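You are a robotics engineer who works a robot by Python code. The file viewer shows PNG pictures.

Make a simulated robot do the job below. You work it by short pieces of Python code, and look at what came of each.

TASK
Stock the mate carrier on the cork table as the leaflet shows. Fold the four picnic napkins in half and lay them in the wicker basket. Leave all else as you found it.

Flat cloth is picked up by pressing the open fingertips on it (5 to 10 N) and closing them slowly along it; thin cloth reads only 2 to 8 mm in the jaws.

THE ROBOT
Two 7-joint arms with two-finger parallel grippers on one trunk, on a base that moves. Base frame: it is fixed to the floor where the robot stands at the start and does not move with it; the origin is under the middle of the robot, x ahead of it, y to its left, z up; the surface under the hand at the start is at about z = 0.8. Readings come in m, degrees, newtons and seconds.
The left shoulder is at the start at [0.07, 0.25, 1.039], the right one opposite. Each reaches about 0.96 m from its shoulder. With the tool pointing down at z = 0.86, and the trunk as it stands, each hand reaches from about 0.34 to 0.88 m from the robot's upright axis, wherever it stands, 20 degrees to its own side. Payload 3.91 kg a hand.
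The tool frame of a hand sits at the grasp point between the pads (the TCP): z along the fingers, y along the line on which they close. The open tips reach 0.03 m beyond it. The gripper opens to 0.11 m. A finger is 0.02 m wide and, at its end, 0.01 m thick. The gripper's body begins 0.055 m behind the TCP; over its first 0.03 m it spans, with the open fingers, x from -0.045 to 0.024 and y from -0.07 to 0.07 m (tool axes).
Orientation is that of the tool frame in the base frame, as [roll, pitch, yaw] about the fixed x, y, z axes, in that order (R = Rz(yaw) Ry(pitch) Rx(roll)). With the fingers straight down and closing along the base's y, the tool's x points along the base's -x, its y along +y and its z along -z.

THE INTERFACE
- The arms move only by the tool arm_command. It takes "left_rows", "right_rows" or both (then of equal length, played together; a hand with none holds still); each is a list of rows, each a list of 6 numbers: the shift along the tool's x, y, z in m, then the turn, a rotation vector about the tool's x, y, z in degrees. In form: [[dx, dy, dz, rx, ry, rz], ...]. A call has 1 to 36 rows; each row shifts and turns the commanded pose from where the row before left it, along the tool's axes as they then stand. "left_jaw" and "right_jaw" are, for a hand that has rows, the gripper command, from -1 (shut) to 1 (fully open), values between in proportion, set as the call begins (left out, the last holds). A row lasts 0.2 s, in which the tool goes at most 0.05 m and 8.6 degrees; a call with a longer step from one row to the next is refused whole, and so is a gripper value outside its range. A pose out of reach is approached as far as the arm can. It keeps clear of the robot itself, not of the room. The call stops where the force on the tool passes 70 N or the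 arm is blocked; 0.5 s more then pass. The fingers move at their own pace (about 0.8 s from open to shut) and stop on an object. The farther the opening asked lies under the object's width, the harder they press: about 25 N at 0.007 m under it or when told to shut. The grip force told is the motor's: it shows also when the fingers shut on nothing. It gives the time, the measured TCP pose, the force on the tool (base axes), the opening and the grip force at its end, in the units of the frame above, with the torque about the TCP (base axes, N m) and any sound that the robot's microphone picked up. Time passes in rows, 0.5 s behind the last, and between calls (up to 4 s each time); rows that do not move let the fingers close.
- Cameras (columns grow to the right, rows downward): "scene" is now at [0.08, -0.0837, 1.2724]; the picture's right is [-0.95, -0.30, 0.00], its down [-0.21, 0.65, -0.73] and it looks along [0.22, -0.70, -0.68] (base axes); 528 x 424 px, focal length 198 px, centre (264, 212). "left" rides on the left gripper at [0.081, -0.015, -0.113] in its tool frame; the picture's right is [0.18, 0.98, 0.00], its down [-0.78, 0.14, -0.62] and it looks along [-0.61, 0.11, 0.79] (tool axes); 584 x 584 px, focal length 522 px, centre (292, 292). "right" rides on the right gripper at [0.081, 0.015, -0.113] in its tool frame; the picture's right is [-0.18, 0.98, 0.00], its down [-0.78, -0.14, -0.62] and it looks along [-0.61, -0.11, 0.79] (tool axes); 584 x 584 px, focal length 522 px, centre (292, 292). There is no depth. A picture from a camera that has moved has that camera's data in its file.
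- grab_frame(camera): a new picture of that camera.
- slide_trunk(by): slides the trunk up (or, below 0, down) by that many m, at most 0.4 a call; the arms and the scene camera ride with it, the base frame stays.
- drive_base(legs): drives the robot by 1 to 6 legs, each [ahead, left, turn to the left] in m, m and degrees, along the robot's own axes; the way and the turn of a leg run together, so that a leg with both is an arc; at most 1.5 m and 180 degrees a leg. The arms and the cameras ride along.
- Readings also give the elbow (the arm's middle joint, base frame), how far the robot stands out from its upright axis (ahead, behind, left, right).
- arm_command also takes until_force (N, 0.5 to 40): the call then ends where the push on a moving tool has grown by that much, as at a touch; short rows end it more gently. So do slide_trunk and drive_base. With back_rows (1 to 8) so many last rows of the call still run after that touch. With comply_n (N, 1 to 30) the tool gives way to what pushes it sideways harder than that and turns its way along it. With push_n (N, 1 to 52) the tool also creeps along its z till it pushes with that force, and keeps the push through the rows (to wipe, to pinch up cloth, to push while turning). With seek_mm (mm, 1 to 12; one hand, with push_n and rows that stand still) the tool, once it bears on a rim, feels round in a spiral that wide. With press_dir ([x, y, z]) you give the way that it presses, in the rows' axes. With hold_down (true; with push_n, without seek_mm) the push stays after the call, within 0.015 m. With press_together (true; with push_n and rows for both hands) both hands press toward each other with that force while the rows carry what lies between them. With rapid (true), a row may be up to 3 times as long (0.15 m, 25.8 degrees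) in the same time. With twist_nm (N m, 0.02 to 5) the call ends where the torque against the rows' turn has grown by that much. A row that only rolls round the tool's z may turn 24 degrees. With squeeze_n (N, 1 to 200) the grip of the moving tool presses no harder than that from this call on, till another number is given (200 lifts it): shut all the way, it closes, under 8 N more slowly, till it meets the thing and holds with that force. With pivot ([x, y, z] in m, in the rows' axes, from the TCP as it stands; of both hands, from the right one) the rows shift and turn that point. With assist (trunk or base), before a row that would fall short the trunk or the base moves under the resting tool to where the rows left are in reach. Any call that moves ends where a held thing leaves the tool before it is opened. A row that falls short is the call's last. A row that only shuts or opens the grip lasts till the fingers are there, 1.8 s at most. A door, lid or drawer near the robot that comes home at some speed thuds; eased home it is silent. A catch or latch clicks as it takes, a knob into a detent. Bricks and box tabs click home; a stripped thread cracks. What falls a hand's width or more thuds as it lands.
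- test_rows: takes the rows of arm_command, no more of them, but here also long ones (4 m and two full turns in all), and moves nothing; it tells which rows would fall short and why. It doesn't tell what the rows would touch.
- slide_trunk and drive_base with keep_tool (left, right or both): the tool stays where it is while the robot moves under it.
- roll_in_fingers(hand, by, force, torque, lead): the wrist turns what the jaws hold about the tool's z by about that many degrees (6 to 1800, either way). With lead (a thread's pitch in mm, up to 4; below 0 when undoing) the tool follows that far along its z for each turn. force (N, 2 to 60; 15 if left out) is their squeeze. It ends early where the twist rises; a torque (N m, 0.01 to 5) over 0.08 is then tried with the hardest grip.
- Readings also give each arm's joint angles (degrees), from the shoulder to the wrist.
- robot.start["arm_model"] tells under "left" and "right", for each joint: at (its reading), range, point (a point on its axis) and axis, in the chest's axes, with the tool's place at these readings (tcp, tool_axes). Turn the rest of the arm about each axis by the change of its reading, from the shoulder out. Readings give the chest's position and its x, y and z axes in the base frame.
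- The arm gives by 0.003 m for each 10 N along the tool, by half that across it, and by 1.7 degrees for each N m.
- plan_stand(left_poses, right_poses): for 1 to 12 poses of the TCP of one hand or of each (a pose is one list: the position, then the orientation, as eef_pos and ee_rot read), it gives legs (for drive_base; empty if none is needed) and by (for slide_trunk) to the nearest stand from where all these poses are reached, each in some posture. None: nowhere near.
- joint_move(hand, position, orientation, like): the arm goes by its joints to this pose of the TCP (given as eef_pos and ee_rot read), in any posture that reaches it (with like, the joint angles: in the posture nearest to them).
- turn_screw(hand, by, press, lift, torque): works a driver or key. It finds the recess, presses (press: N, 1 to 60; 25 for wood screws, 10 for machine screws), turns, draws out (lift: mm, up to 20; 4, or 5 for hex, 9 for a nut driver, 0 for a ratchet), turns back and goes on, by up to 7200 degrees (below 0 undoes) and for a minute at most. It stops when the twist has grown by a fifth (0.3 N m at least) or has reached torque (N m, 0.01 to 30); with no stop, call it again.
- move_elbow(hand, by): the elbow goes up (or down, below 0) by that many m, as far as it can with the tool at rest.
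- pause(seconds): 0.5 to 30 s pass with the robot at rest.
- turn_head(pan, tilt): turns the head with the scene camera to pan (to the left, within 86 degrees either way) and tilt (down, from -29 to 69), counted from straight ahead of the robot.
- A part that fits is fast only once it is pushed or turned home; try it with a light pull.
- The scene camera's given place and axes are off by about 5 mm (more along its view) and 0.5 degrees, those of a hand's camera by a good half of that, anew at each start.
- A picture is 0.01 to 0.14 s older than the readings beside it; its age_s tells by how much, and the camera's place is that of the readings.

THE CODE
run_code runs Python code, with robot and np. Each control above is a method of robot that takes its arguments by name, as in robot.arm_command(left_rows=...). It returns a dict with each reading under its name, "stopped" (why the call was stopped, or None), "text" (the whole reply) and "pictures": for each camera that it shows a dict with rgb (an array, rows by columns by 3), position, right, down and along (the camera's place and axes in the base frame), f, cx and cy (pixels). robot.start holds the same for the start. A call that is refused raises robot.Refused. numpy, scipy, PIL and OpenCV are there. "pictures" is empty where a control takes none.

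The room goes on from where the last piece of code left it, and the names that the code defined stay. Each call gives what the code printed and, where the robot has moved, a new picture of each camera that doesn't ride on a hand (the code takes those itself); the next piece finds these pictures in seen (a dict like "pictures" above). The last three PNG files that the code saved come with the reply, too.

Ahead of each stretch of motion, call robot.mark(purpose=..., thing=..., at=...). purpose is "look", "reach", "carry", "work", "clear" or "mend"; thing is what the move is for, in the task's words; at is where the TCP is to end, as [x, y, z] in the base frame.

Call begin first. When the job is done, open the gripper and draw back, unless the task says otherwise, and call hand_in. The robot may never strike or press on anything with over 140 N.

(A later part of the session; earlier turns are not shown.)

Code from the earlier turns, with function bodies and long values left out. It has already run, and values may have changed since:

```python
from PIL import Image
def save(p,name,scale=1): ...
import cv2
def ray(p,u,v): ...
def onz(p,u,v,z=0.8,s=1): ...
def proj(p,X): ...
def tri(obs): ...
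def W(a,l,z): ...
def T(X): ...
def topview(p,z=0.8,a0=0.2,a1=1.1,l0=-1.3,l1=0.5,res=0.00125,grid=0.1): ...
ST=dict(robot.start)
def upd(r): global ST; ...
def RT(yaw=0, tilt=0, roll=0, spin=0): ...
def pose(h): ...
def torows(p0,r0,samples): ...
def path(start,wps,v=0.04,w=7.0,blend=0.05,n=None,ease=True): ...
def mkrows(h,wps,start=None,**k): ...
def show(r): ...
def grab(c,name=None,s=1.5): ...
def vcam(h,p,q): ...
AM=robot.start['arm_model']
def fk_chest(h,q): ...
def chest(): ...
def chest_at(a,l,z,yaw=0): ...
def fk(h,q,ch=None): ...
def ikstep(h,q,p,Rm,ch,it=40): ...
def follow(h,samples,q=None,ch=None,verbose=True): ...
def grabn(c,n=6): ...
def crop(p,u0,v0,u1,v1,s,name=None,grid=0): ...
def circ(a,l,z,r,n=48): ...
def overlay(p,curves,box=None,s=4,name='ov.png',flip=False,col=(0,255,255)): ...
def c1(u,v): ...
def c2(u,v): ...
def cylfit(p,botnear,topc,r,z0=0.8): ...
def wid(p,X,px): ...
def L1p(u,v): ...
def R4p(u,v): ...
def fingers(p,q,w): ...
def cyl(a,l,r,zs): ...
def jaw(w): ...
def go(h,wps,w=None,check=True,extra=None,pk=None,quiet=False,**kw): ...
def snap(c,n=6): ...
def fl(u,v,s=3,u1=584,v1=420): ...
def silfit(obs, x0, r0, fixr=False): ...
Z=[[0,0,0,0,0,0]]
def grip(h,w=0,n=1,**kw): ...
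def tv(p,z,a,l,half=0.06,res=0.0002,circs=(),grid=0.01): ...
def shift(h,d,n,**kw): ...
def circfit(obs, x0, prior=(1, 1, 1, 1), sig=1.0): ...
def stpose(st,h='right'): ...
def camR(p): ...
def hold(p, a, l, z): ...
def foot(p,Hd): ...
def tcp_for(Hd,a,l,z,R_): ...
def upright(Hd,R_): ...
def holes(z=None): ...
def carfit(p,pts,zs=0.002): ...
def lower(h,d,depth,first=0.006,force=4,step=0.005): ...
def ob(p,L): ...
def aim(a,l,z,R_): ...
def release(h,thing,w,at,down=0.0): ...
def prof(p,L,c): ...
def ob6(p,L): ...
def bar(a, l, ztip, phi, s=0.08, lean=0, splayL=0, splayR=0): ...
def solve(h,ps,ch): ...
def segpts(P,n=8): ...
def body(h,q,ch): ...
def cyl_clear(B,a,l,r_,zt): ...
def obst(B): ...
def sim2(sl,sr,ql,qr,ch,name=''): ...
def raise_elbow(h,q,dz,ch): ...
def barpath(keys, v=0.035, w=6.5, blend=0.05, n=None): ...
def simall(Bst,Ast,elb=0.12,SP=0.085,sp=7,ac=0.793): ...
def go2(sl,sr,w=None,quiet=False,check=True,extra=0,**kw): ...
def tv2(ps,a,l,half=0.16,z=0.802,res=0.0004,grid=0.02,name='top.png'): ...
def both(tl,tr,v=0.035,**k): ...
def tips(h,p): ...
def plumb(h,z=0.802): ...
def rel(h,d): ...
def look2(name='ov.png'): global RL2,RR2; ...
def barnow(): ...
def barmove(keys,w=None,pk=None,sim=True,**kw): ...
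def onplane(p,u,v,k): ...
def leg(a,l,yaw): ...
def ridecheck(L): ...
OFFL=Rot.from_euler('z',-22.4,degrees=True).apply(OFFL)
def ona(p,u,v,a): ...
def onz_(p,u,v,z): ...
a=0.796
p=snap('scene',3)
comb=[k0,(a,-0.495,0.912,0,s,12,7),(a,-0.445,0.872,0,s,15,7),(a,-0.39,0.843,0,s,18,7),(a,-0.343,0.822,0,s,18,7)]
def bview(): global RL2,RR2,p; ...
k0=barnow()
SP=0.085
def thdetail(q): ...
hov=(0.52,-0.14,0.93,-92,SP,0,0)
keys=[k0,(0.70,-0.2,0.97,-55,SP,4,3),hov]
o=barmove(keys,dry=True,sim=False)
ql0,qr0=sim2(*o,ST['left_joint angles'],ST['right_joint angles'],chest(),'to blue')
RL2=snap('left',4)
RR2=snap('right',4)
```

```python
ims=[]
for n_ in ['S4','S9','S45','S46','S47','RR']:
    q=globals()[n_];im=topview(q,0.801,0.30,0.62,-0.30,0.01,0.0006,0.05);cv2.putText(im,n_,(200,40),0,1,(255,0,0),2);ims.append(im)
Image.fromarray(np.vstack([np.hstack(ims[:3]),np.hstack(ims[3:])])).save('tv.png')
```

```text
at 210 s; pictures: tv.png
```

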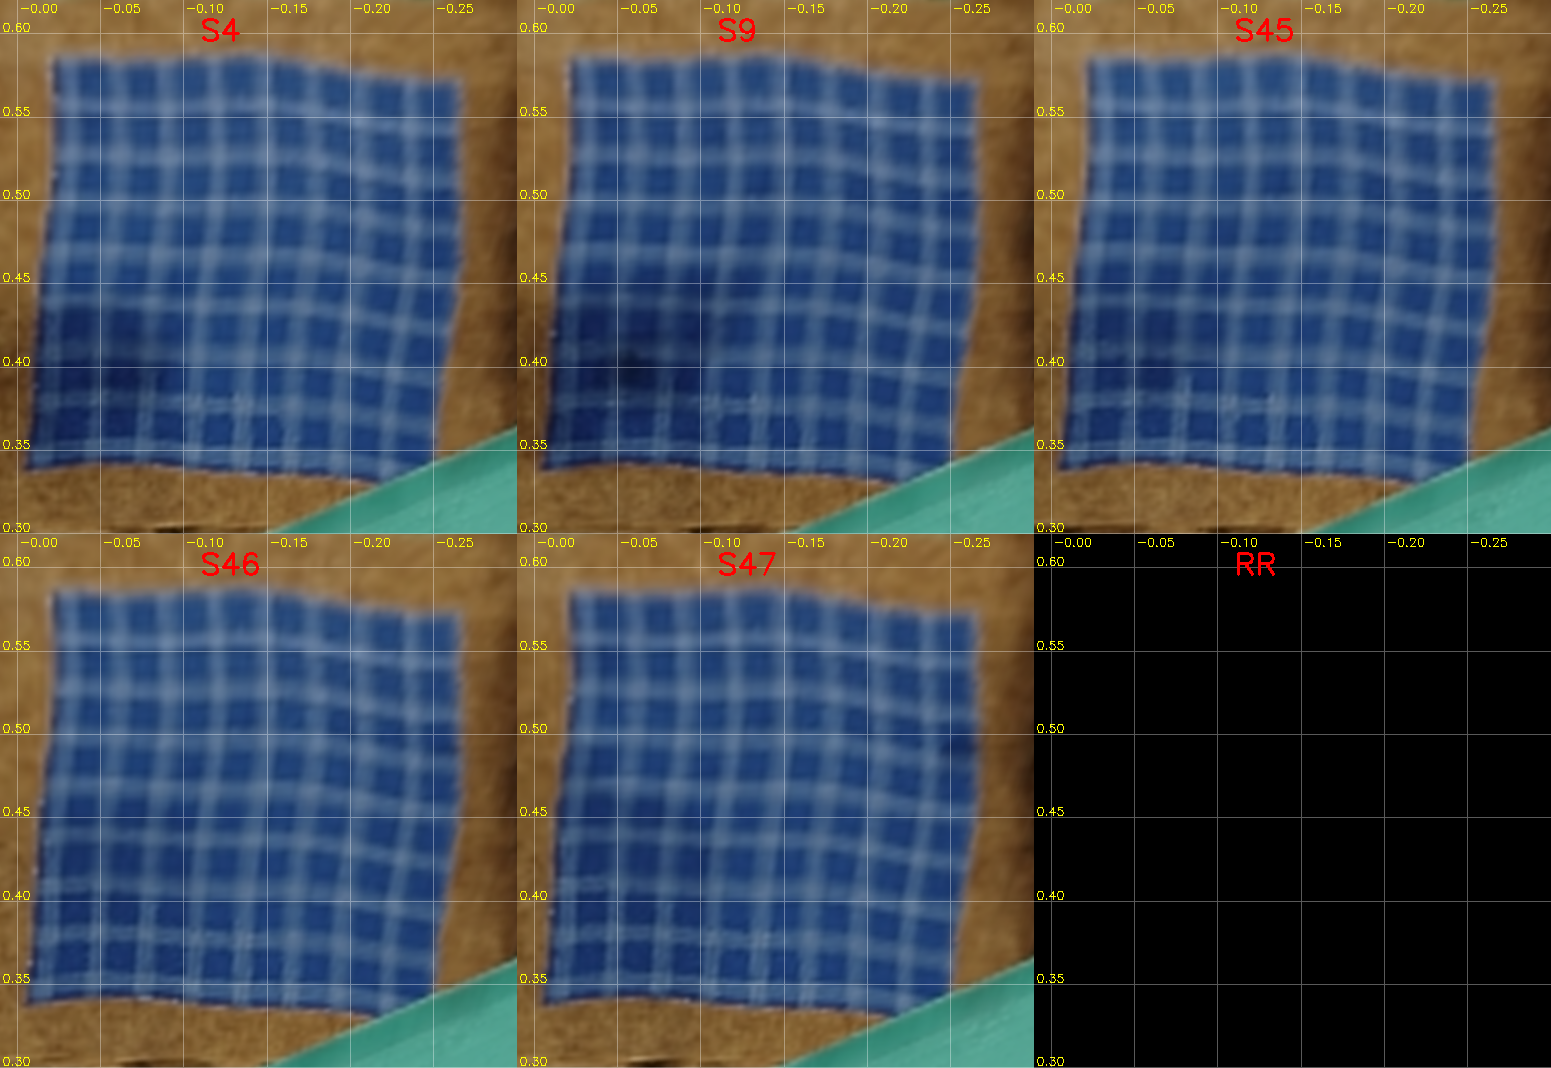

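```python
robot.mark(purpose="reach",thing="blue napkin",at=[float(x) for x in W(0.450,-0.23,0.83)])
r=upd(robot.move_elbow(hand='right',by=0.07));show(r)
k0=barnow();kb=(0.4545,-0.145,0.815,-92.7,SP,0,0)
keys=[k0,(0.46,-0.145,0.865,-92.7,SP,0,0),kb]
o=barmove(keys,dry=True,pk=dict(v=0.022,blend=0.04))
ql,qr=sim2(*o,ST['left_joint angles'],ST['right_joint angles'],chest());print(thdetail(qr))
```

```text
stopped: None
left T [ 0.5206 -0.0493  0.9629] zax [ 0.002 -0.004 -1.   ] yax [ 0.999 -0.033  0.002] F [-0.3, 0.0, 0.2] w 0.0498 g 0.0 q [81.3, 52.9, -97.5, 136.7, 75.6, -83.9, -7.4] elb [0.462 0.314 1.198]
right T [ 0.5173 -0.2246  0.9606] zax [-0.004 -0.002 -1.   ] yax [-0.999  0.04   0.003] F [0.1, -0.2, -0.1] w 0.0498 g 0.1 q [111.2, 5.2, -123.4, 121.3, 94.0, -53.0, 21.0] elb [ 0.589 -0.512  1.374]
t 210.9 base [0.0291, -0.279, -22.7] chest [0.0384, -0.2814, 1.2393]
9 rows    L [  67   51 -107  137   53  -78    0] 0.000 [0.45 0.31 1.13] R [  97   -2 -133  122   71  -50   41] 0.000 [ 0.61 -0.46  1.28] {'th': 0.019, 'arms': 0.072}
          L [  67   51 -107  137   53  -78    0] 0.000 [0.45 0.31 1.13] R [  97   -2 -133  122   71  -50   41] 0.000 [ 0.61 -0.46  1.28] {'th': 0.019, 'arms': 0.072}
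(28, 45, array([ 0.502, -0.295,  1.104]), np.float64(0.052), 0.032, 'cam', 0.04)
at 211 s; pictures: scene
```

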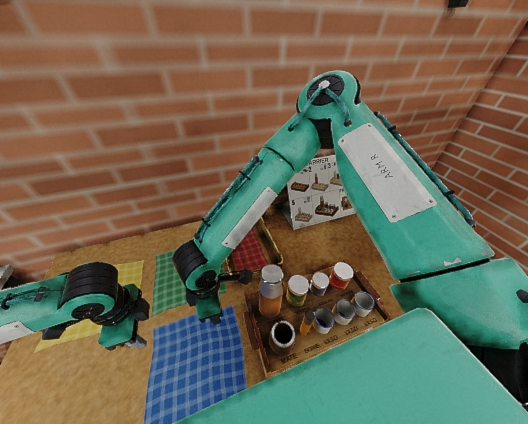

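```python
keys=[k0,(0.468,-0.141,0.90,-92.7,SP,0,0),(0.456,-0.144,0.86,-92.7,SP,0,0),kb]
o=barmove(keys,dry=True,pk=dict(v=0.022,blend=0.03))
r=barmove(keys,pk=dict(v=0.022,blend=0.03),sim=False)
def midview(name='tv.png'):
    global RL2,RR2
    RL2=snap('left',4);RR2=snap('right',4);ims=[]
    for h,q in (('left',RL2),('right',RR2)):
        pp,qq=pose(h);c=T(pp);hh=0.07;res=0.0002
        im=topview(q,0.801,c[0]-hh,c[0]+hh,c[1]-hh,c[1]+hh,res,0.02)
        cv2.drawMarker(im,(int(hh/res),int(hh/res)),(255,0,0),0,40,2);ims.append(im[:700,:700])
    Image.fromarray(np.hstack(ims)).save(name)
if r: midview();look2()
```

```text
9 rows    L [  67   51 -107  137   53  -78    0] 0.000 [0.45 0.31 1.13] R [  97   -2 -133  122   71  -50   42] 0.000 [ 0.61 -0.46  1.28] {'th': 0.023, 'arms': 0.072}
stopped: None
left T [ 0.4548 -0.0536  0.8487] zax [ 0.004  0.002 -1.   ] yax [ 0.999 -0.047  0.003] F [-0.1, 0.3, 0.4] w 0.0498 g 0.0 q [67.0, 50.8, -108.3, 137.4, 52.4, -78.0, 0.1] elb [0.452 0.305 1.13 ]
right T [ 0.4509 -0.2294  0.8442] zax [-0.002  0.004 -1.   ] yax [-0.999  0.047  0.002] F [0.2, 0.0, 0.0] w 0.0498 g 0.0 q [98.1, -3.2, -133.2, 122.3, 70.7, -49.1, 42.6] elb [ 0.609 -0.456  1.282]
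  > left joints allow a turn about the tool's z of: [190.0, -210.0]
  > right joints allow a turn about the tool's z of: [170.0, -110.0]
t 213.2 base [0.0291, -0.279, -22.7] chest [0.0383, -0.281, 1.2394]
at 213 s; pictures: scene, tv.png, ov.png
```

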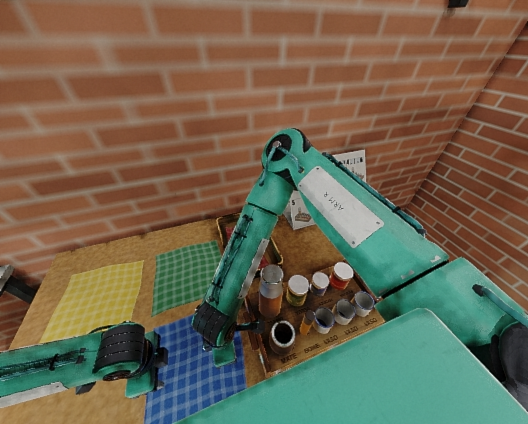

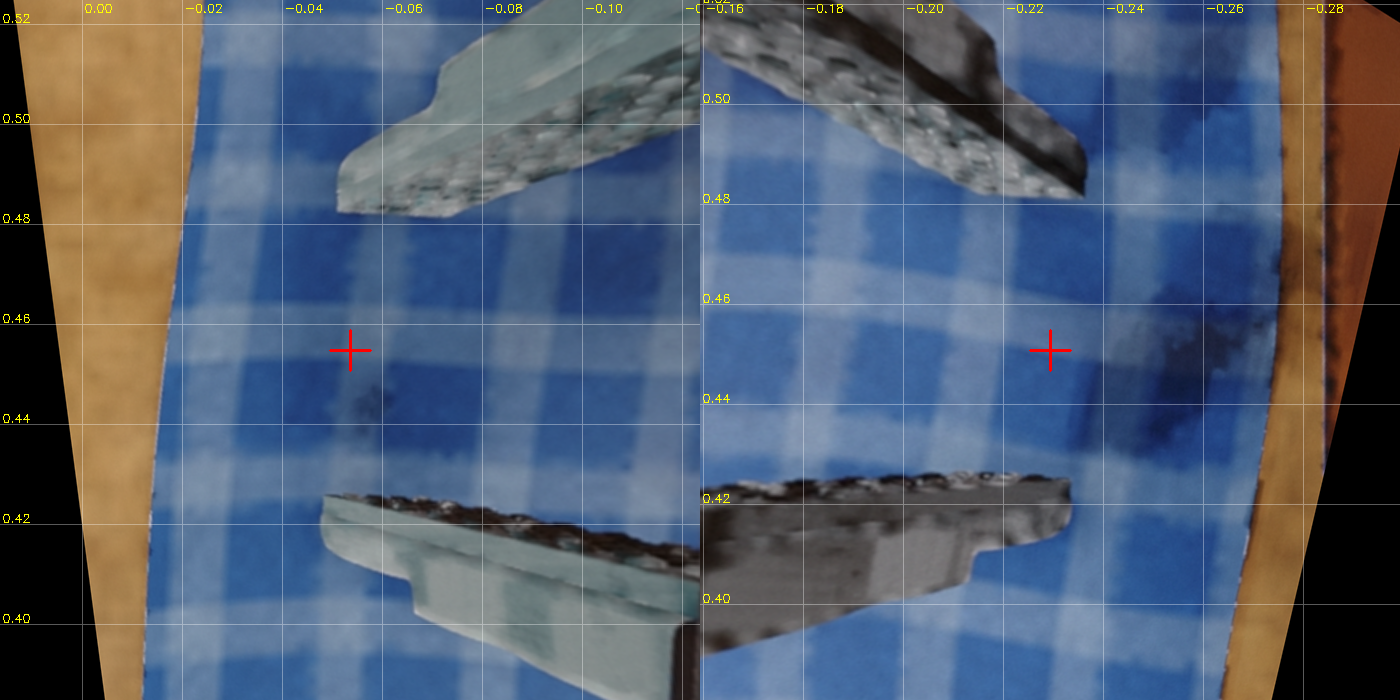

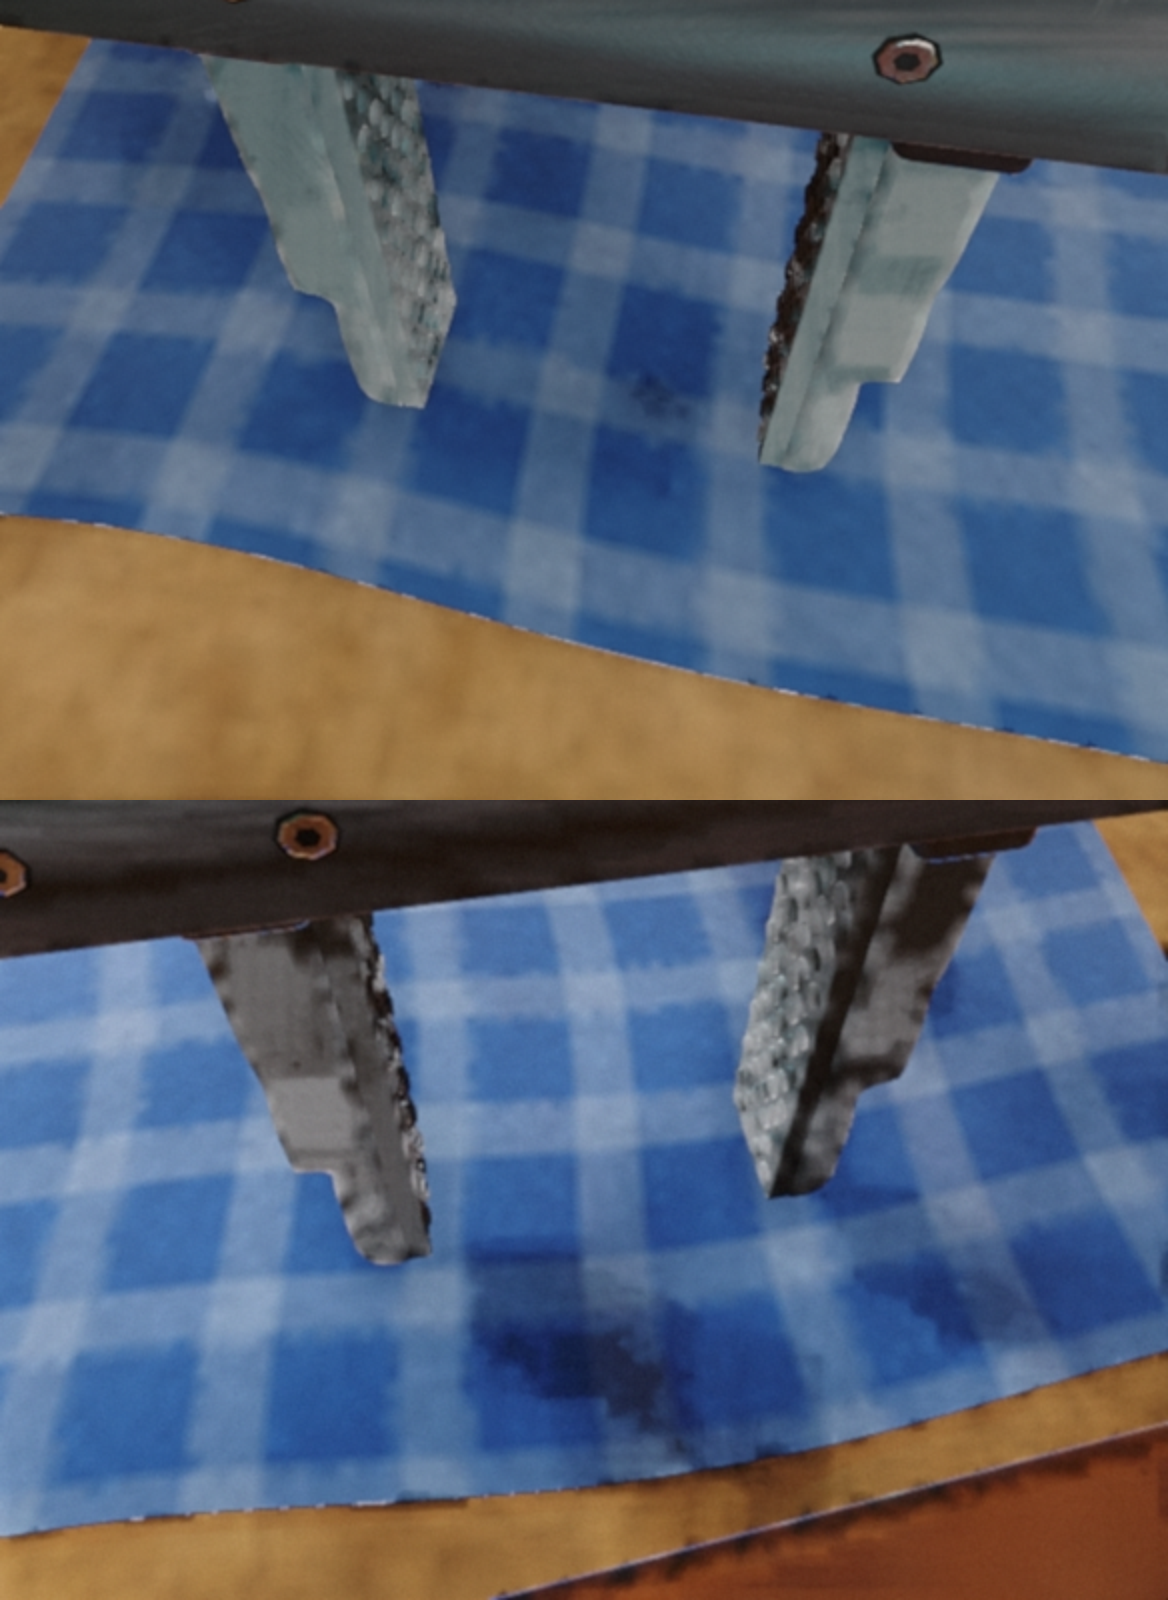

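```python
r=upd(robot.arm_command(left_rows=rel('left',(0.0005,0,-0.011))+Z*6,right_rows=rel('right',(-0.002,0,-0.012))+Z*6,push_n=7));show(r)
print(r['text'][:1500])
```

```text
stopped: None
left T [ 0.4557 -0.0537  0.8337] zax [-0.002  0.    -1.   ] yax [ 0.999 -0.049 -0.002] F [0.6, 0.9, 6.4] w 0.0498 g 0.0 q [65.6, 50.3, -108.9, 135.5, 51.2, -76.8, -0.5] elb [0.452 0.303 1.122]
right T [ 0.4489 -0.2294  0.8289] zax [-0.002  0.002 -1.   ] yax [-0.999  0.047  0.002] F [-0.6, -0.3, 5.9] w 0.0498 g 0.1 q [96.1, -3.6, -134.3, 121.0, 68.9, -49.0, 43.1] elb [ 0.61  -0.453  1.268]
  > left joints allow a turn about the tool's z of: [190.0, -220.0]
  > right joints allow a turn about the tool's z of: [180.0, -230.0]
t 214.7 base [0.0291, -0.279, -22.7] chest [0.0376, -0.2808, 1.2391]
clock: 214.7
left_eef_pos: [0.3981, -0.2282, 0.8337]
left_ee_rot: [-179.9, 0.0, 64.1]
left_wrist_force: [0.6, 0.9, 6.4]
left_mean force: [0.69, 0.3, 5.64]
left_ft_torque: [0.1, 0.14, -0.03]
left_gripper_width: 0.0498
left_grasp_force: 0.0
left_joint angles: [65.6, 50.3, -108.9, 135.5, 51.2, -76.8, -0.5]
left_elbow: [0.534, 0.1011, 1.1219]
right_eef_pos: [0.3229, -0.3871, 0.8289]
right_ee_rot: [179.9, 0.1, -115.8]
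right_wrist_force: [-0.6, -0.3, 5.9]
right_mean force: [0.0, -0.88, 6.31]
right_ft_torque: [0.02, 0.07, 0.0]
right_gripper_width: 0.0498
right_grasp_force: 0.1
right_joint angles: [96.1, -3.6, -134.3, 121.0, 68.9, -49.0, 43.1]
right_elbow: [0.383, -0.6559, 1.268]
left joints allow a turn about the tool's z of: [190.0, -220.0]
right joints allow a turn about the tool's z of: [180.0, -230.0]
trunk travel left (down, up): [-0.675, 0.265]
robot x, y, heading: [0.0291, -0.279, -22.7]
stands out: [0.55, 0.29, 0.62, 0.32]
chest position: [0.0376, -0.2808, 1.2391]
chest axes: [[0.922, -0.3872, -0.0027], [0.3872, 0.922, -0.0011], [0.0029, 0.0, 1.0]]
head pan, tilt: [-20.0, 42.1]
at 215 s; pictures: scene
```

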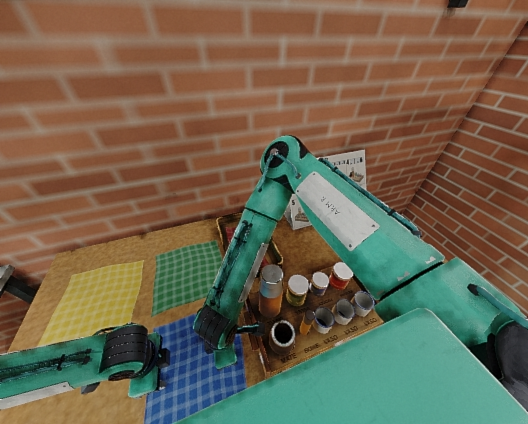

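```python
robot.mark(purpose="work",thing="blue napkin",at=[float(x) for x in W(0.452,-0.143,0.83)])
r=upd(robot.arm_command(left_rows=Z*7,right_rows=Z*7,push_n=7,left_jaw=-1,right_jaw=-1,squeeze_n=20));show(r)
look2()
k0=barnow();print(k0);s=k0[4]
lift=[k0,(k0[0]+0.002,k0[1]+0.002,0.86,k0[3],s),(0.468,-0.138,0.905,k0[3],s),(0.51,-0.13,0.945,k0[3],s)]
o=barmove(lift,dry=True,pk=dict(v=0.022,blend=0.03))
print(robot.test_rows(left_rows=torows(*pose('left'),o[0]),right_rows=torows(*pose('right'),o[1]))['text'])
```

```text
stopped: None
left T [ 0.4555 -0.0539  0.8337] zax [ 0.002  0.002 -1.   ] yax [ 0.999 -0.051  0.002] F [0.5, -0.2, 4.1] w 0.0018 g 24.7 q [65.5, 50.2, -108.8, 135.5, 50.9, -77.0, -0.5] elb [0.452 0.303 1.122]
right T [ 0.4489 -0.2288  0.8289] zax [ 0.002 -0.    -1.   ] yax [-0.999  0.047 -0.002] F [-0.4, -0.4, 9.2] w 0.0021 g 24.9 q [96.0, -3.7, -134.3, 120.9, 68.8, -49.3, 43.4] elb [ 0.61  -0.452  1.267]
  > left joints allow a turn about the tool's z of: [190.0, -220.0]
  > right joints allow a turn about the tool's z of: [180.0, -230.0]
t 217.7 base [0.0291, -0.279, -22.7] chest [0.0375, -0.2809, 1.2393]
[np.float64(0.45383901914872404), np.float64(-0.14440145484732914), np.float64(0.7994000685388671), np.float64(-93.33116893286382), np.float64(0.08458279510801056), 0, 0]
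10 rows   L [ 84  55 -98 138  78 -84  -9] 0.000 [0.45 0.32 1.21] R [ 114    3 -123  122   97  -52   23] 0.000 [ 0.58 -0.5   1.39] {'th': 0.029, 'arms': 0.071}
every row is in reach
at 218 s; pictures: scene, ov.png
```

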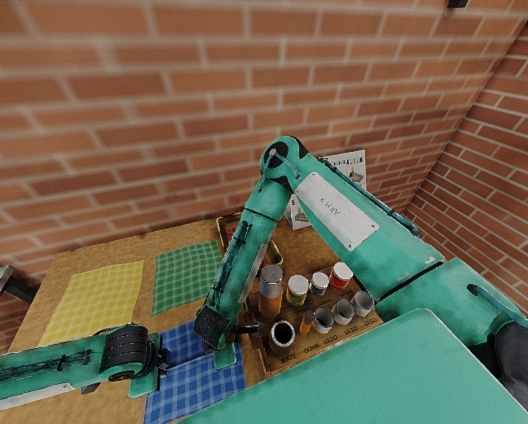

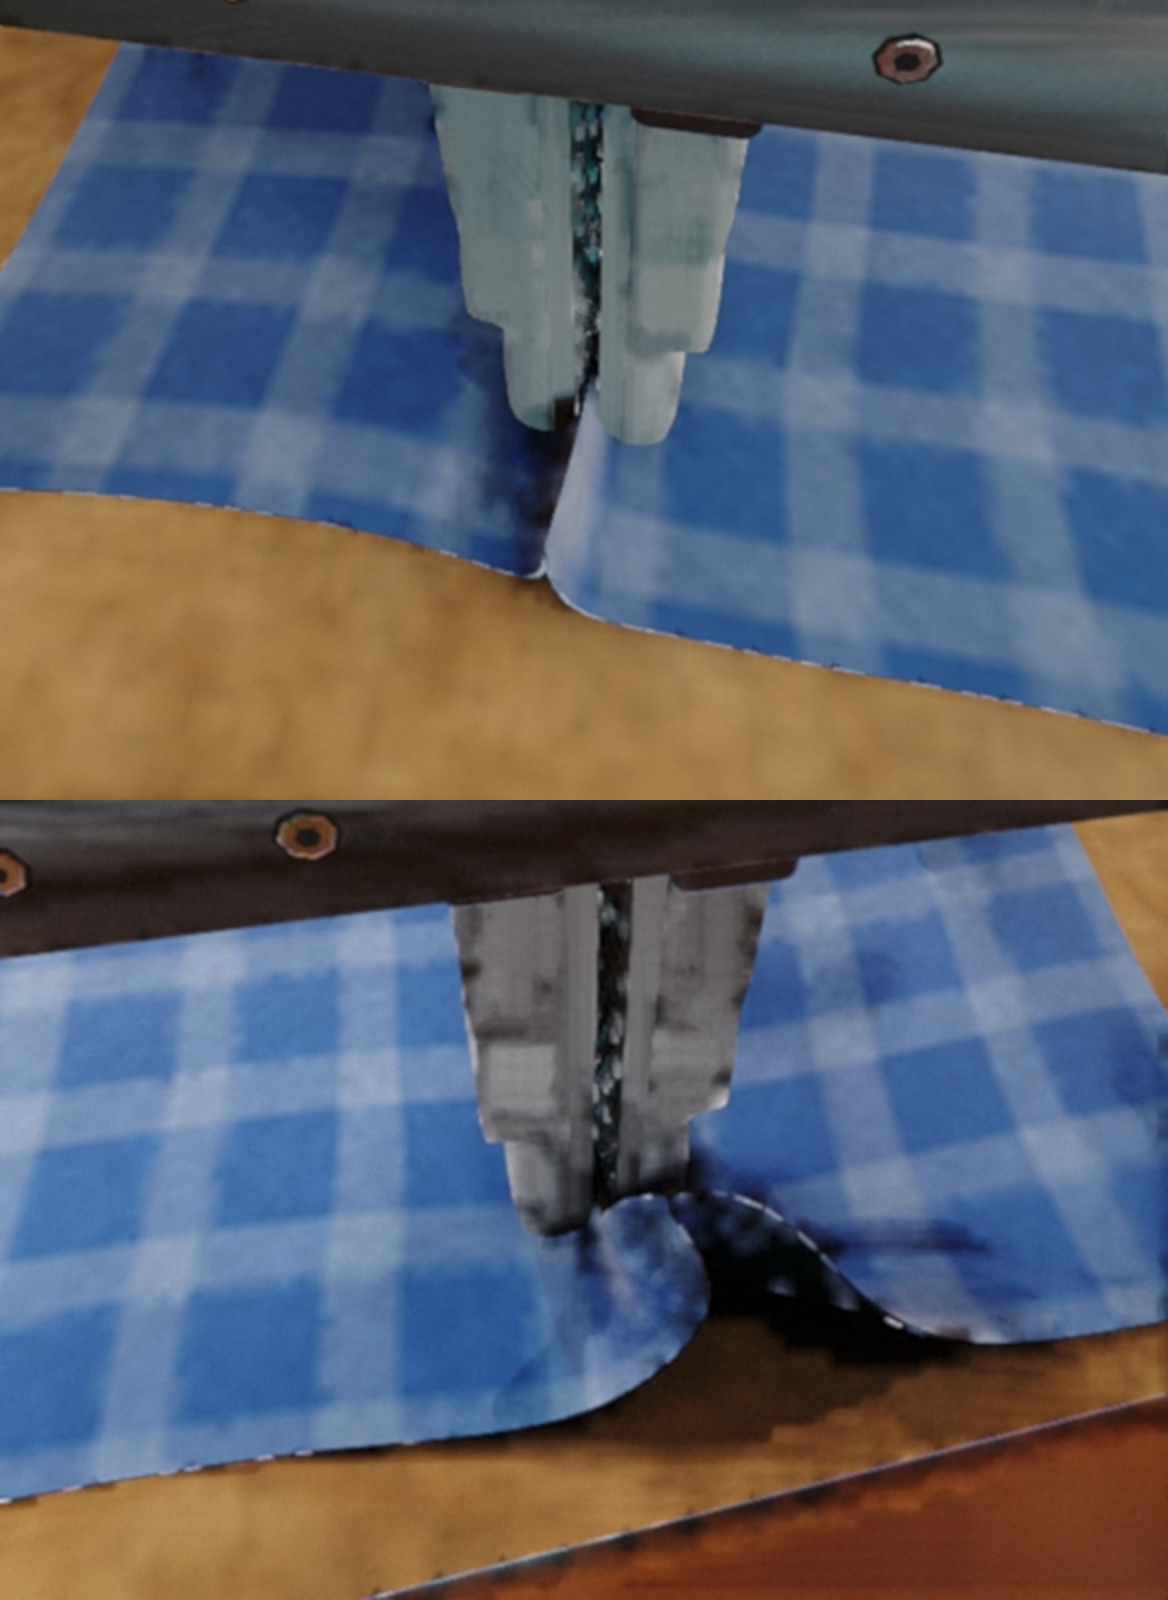

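```python
robot.mark(purpose="work",thing="blue napkin",at=[float(x) for x in W(0.51,-0.13,0.975)])
r=barmove(lift,pk=dict(v=0.022,blend=0.03),sim=False)
print(barnow())
look2()
p=snap('scene',4);crop(p,120,250,280,400,6).save('sc.png')
```

```text
stopped: None
left T [ 0.5123 -0.039   0.9769] zax [ 0.     0.003 -1.   ] yax [ 0.998 -0.056 -0.   ] F [-0.2, 0.2, 0.2] w 0.0018 g 25.3 q [82.2, 55.1, -96.1, 138.7, 77.4, -85.5, -9.1] elb [0.451 0.323 1.204]
right T [ 0.5051 -0.2147  0.9729] zax [ 0.002  0.002 -1.   ] yax [-0.998  0.058 -0.002] F [0.1, -0.1, -0.3] w 0.0021 g 25.1 q [111.8, 4.4, -121.0, 122.3, 94.6, -54.4, 24.1] elb [ 0.588 -0.506  1.378]
  > left joints allow a turn about the tool's z of: [160.0, -180.0]
  > right joints allow a turn about the tool's z of: [150.0, -190.0]
t 220.1 base [0.0291, -0.279, -22.7] chest [0.0385, -0.2813, 1.2391]
[np.float64(0.5103618475831364), np.float64(-0.1298507044837379), np.float64(0.9430001370776997), np.float64(-93.48004152948153), np.float64(0.08498507612180288), 0, 0]
at 221 s; pictures: scene, ov.png, sc.png
```

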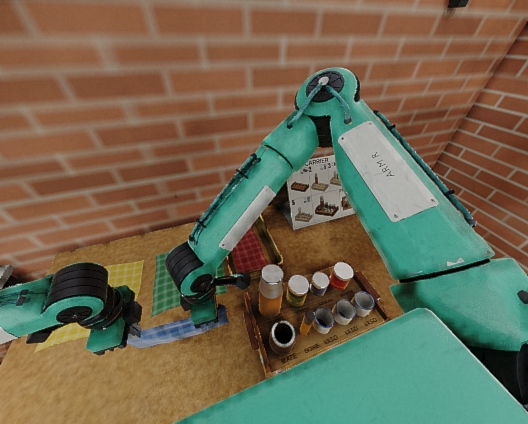

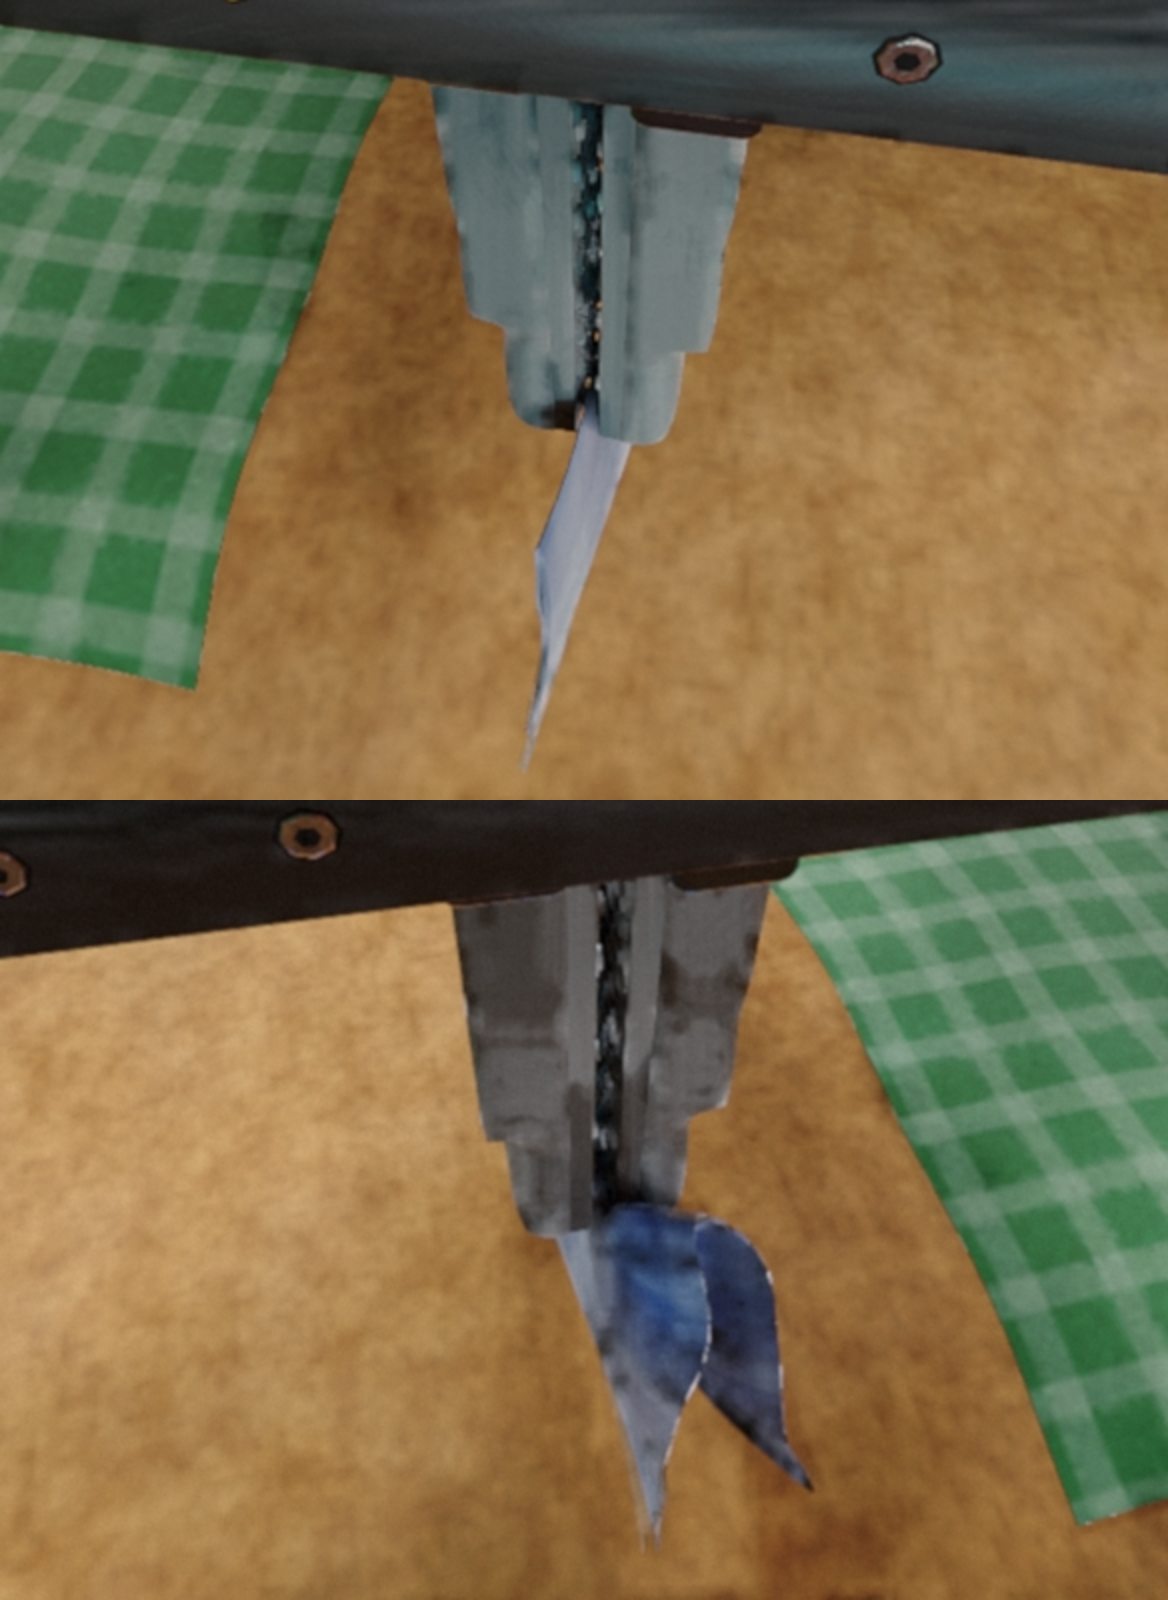

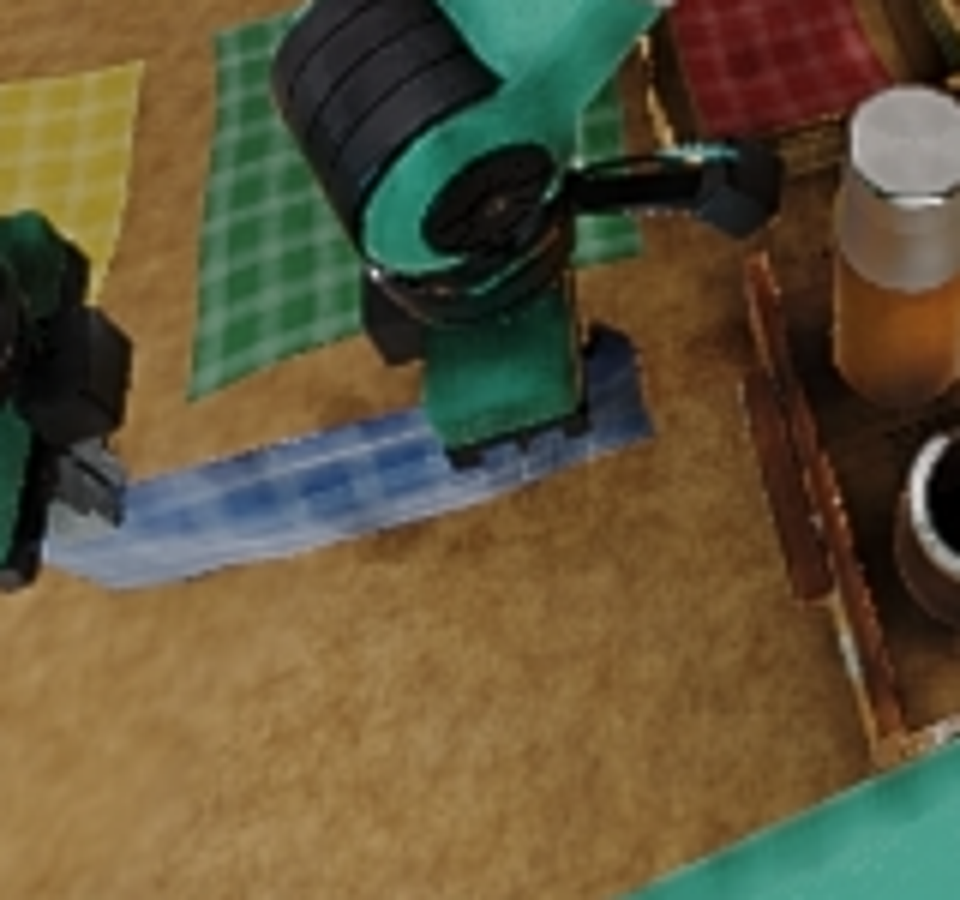

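```python
k0=barnow();s=0.0852
keys=[k0,(0.70,-0.19,0.985,-62,s,2,3),(0.785,-0.38,0.985,-12,s,8,7),(a,-0.52,0.978,0,s,10,7),(a,-0.525,0.94,0,s,10,7)]
pk=dict(v=0.036,blend=0.06,w=7)
o=barmove(keys,dry=True,pk=pk)
ql,qr=sim2(*o,ST['left_joint angles'],ST['right_joint angles'],chest())
sl,sr=barpath([keys[-1]]+comb[1:],v=0.016,blend=0.03);sim2([(x+OFFL,y) for x,y in sl],sr,ql,qr,chest(),'comb')
print(robot.test_rows(left_rows=torows(*pose('left'),o[0]),right_rows=torows(*pose('right'),o[1]))['text'])
```

```text
21 rows   L [ 80 -17 -90  61  76 -77  79] 0.000 [ 0.58 -0.12  1.18] R [  97   27 -119   65   99  -75 -145] 0.000 [ 0.58 -0.66  1.28] {'th': 0.04, 'wall': 0.028, 'arms': 0.021}
          L [ 80 -17 -90  61  76 -77  79] 0.000 [ 0.58 -0.12  1.18] R [  97   27 -119   65   99  -75 -145] 0.000 [ 0.58 -0.66  1.28] {'th': 0.04, 'wall': 0.028, 'arms': 0.021}
comb      L [ 70  13 -95  88  67 -61  79] 0.000 [0.58 0.08 1.1 ] R [  84    0 -122   42   96  -76 -136] 0.000 [ 0.61 -0.47  1.19] {'th': 0.041, 'gr': 0.084, 'wall': 0.027, 'arms': 0.023}
every row is in reach
at 221 s; pictures: scene
```

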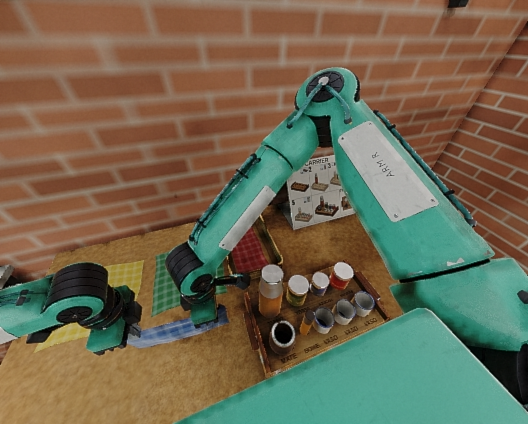

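```python
robot.mark(purpose="carry",thing="blue napkin",at=[float(x) for x in W(a,-0.345,0.855)])
r=barmove(keys,pk=pk,sim=False)
print(barnow())
def hangview():
    global RL2,RR2,p
    RL2=snap('left',3);RR2=snap('right',3)
    Image.fromarray(np.hstack([overlay(q,[],(100,0,484,400),2,None,flip=True) for q in (RL2,RR2)])).save('ov.png')
    p=snap('scene',3);crop(p,215,195,315,295,8).save('sc.png')
hangview()
```

```text
stopped: None
left T [ 0.7032 -0.5132  0.9743] zax [ 0.122 -0.173 -0.977] yax [ 0.     0.985 -0.174] F [0.7, 0.1, 0.6] w 0.0018 g 24.9 q [81.0, -15.6, -90.5, 63.7, 76.0, -76.6, 80.5] elb [ 0.586 -0.12   1.18 ]
right T [ 0.8809 -0.5192  0.9693] zax [ 0.003 -0.172 -0.985] yax [ 0.005 -0.985  0.172] F [0.2, 0.0, 0.1] w 0.0021 g 24.9 q [97.7, 28.0, -118.5, 66.2, 98.3, -75.9, -143.8] elb [ 0.573 -0.665  1.279]
  > left joints allow a turn about the tool's z of: [250.0, -90.0]
  > right joints allow a turn about the tool's z of: [320.0, -20.0]
t 226.5 base [0.0291, -0.279, -22.7] chest [0.0386, -0.2849, 1.2393]
[np.float64(0.795571949041336), np.float64(-0.5244382014717428), np.float64(0.9404627912126947), np.float64(0.050499653115653756), np.float64(0.08544230471655971), 0, 0]
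at 227 s; pictures: scene, ov.png, sc.png
```

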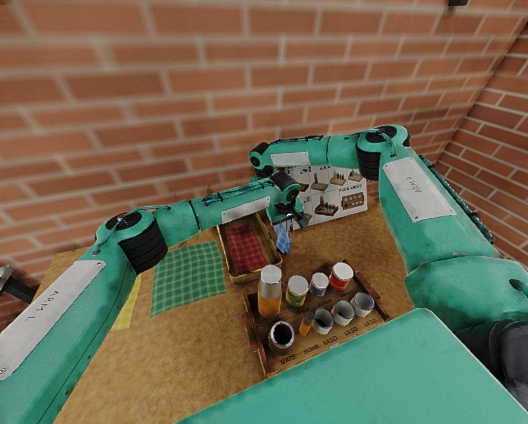

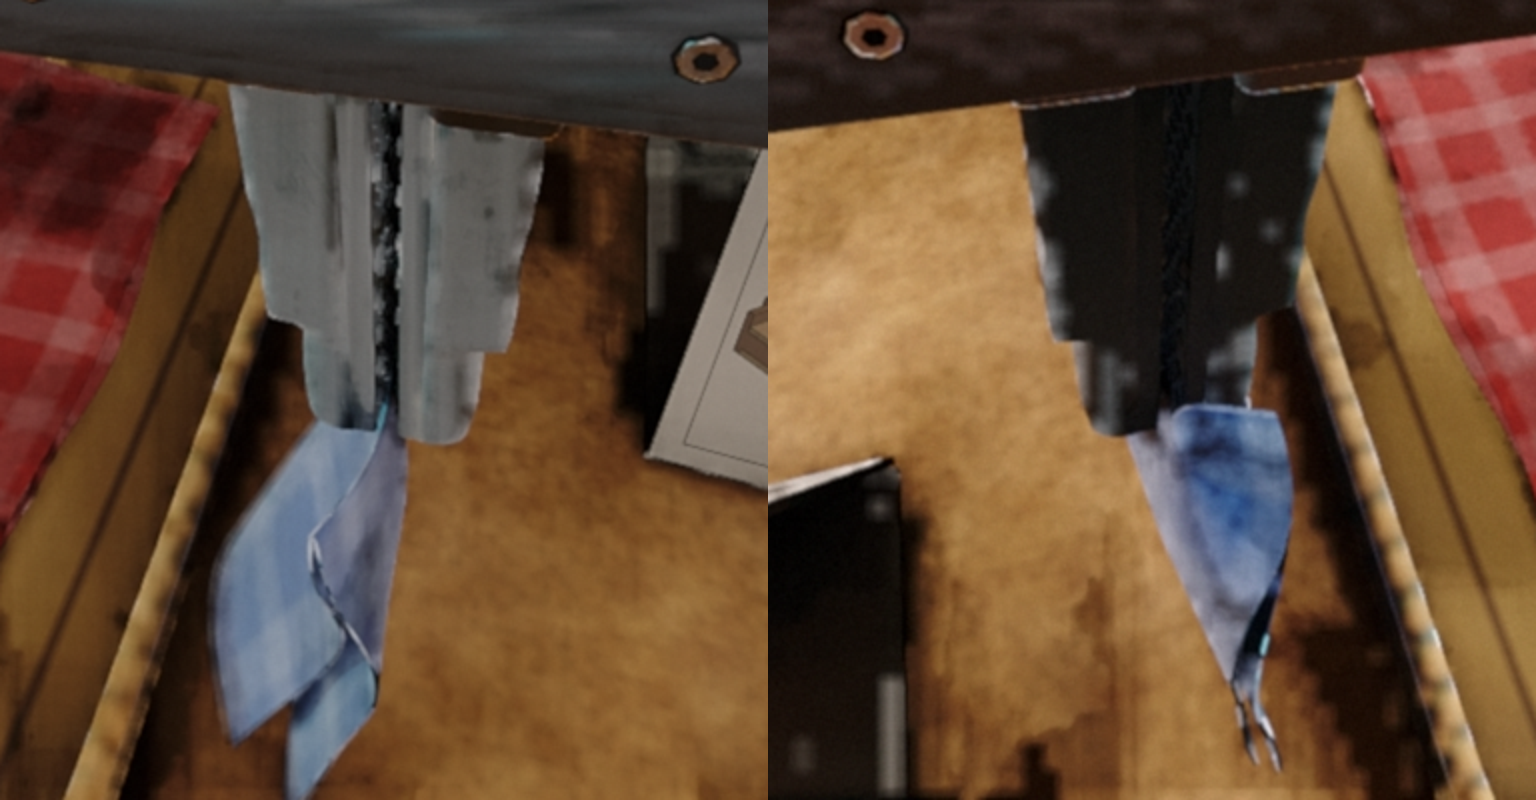

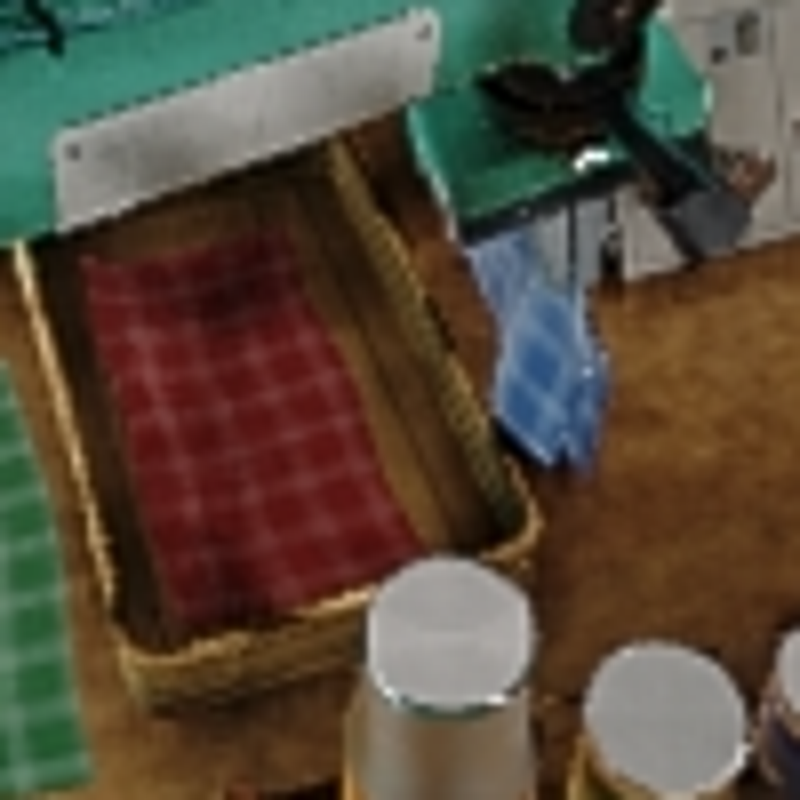

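```python
k0=barnow();k0[5]=10;k0[6]=7
comb=[k0,(a,-0.495,0.912,0,s,12,7),(a,-0.445,0.874,0,s,15,7),(a,-0.39,0.848,0,s,18,7),(a,-0.348,0.825,0,s,18,7)]
r=barmove(comb,pk=dict(v=0.015,blend=0.03))
print(barnow())
bview()
```

```text
16 rows   L [ 71  13 -95  88  68 -61  80] 0.000 [0.58 0.08 1.11] R [  84    1 -121   44   95  -77 -135] 0.000 [ 0.61 -0.48  1.19] {'th': 0.042, 'gr': 0.086, 'wall': 0.028, 'arms': 0.024}
stopped: None
left T [ 0.7038 -0.3334  0.8567] zax [ 0.117 -0.303 -0.946] yax [-0.001  0.952 -0.305] F [0.6, 1.1, 0.8] w 0.0018 g 24.7 q [70.7, 12.7, -95.2, 88.4, 67.5, -61.6, 80.0] elb [0.581 0.076 1.107]
right T [ 0.8809 -0.3383  0.8534] zax [-0.004 -0.309 -0.951] yax [-0.002 -0.951  0.309] F [0.4, -0.1, -0.1] w 0.0021 g 25.5 q [84.8, 1.4, -121.7, 45.0, 96.1, -76.5, -134.2] elb [ 0.61  -0.486  1.193]
  > left joints allow a turn about the tool's z of: [250.0, -130.0]
  > right joints allow a turn about the tool's z of: [310.0, -30.0]
t 231.5 base [0.0291, -0.279, -22.7] chest [0.0392, -0.2832, 1.2395]
[np.float64(0.7956546550361114), np.float64(-0.34808832838433745), np.float64(0.824699279308577), np.float64(0.3285398510566964), np.float64(0.08508087259246276), 0, 0]
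at 232 s; pictures: scene, tv.png, ov.png, sc.png
```

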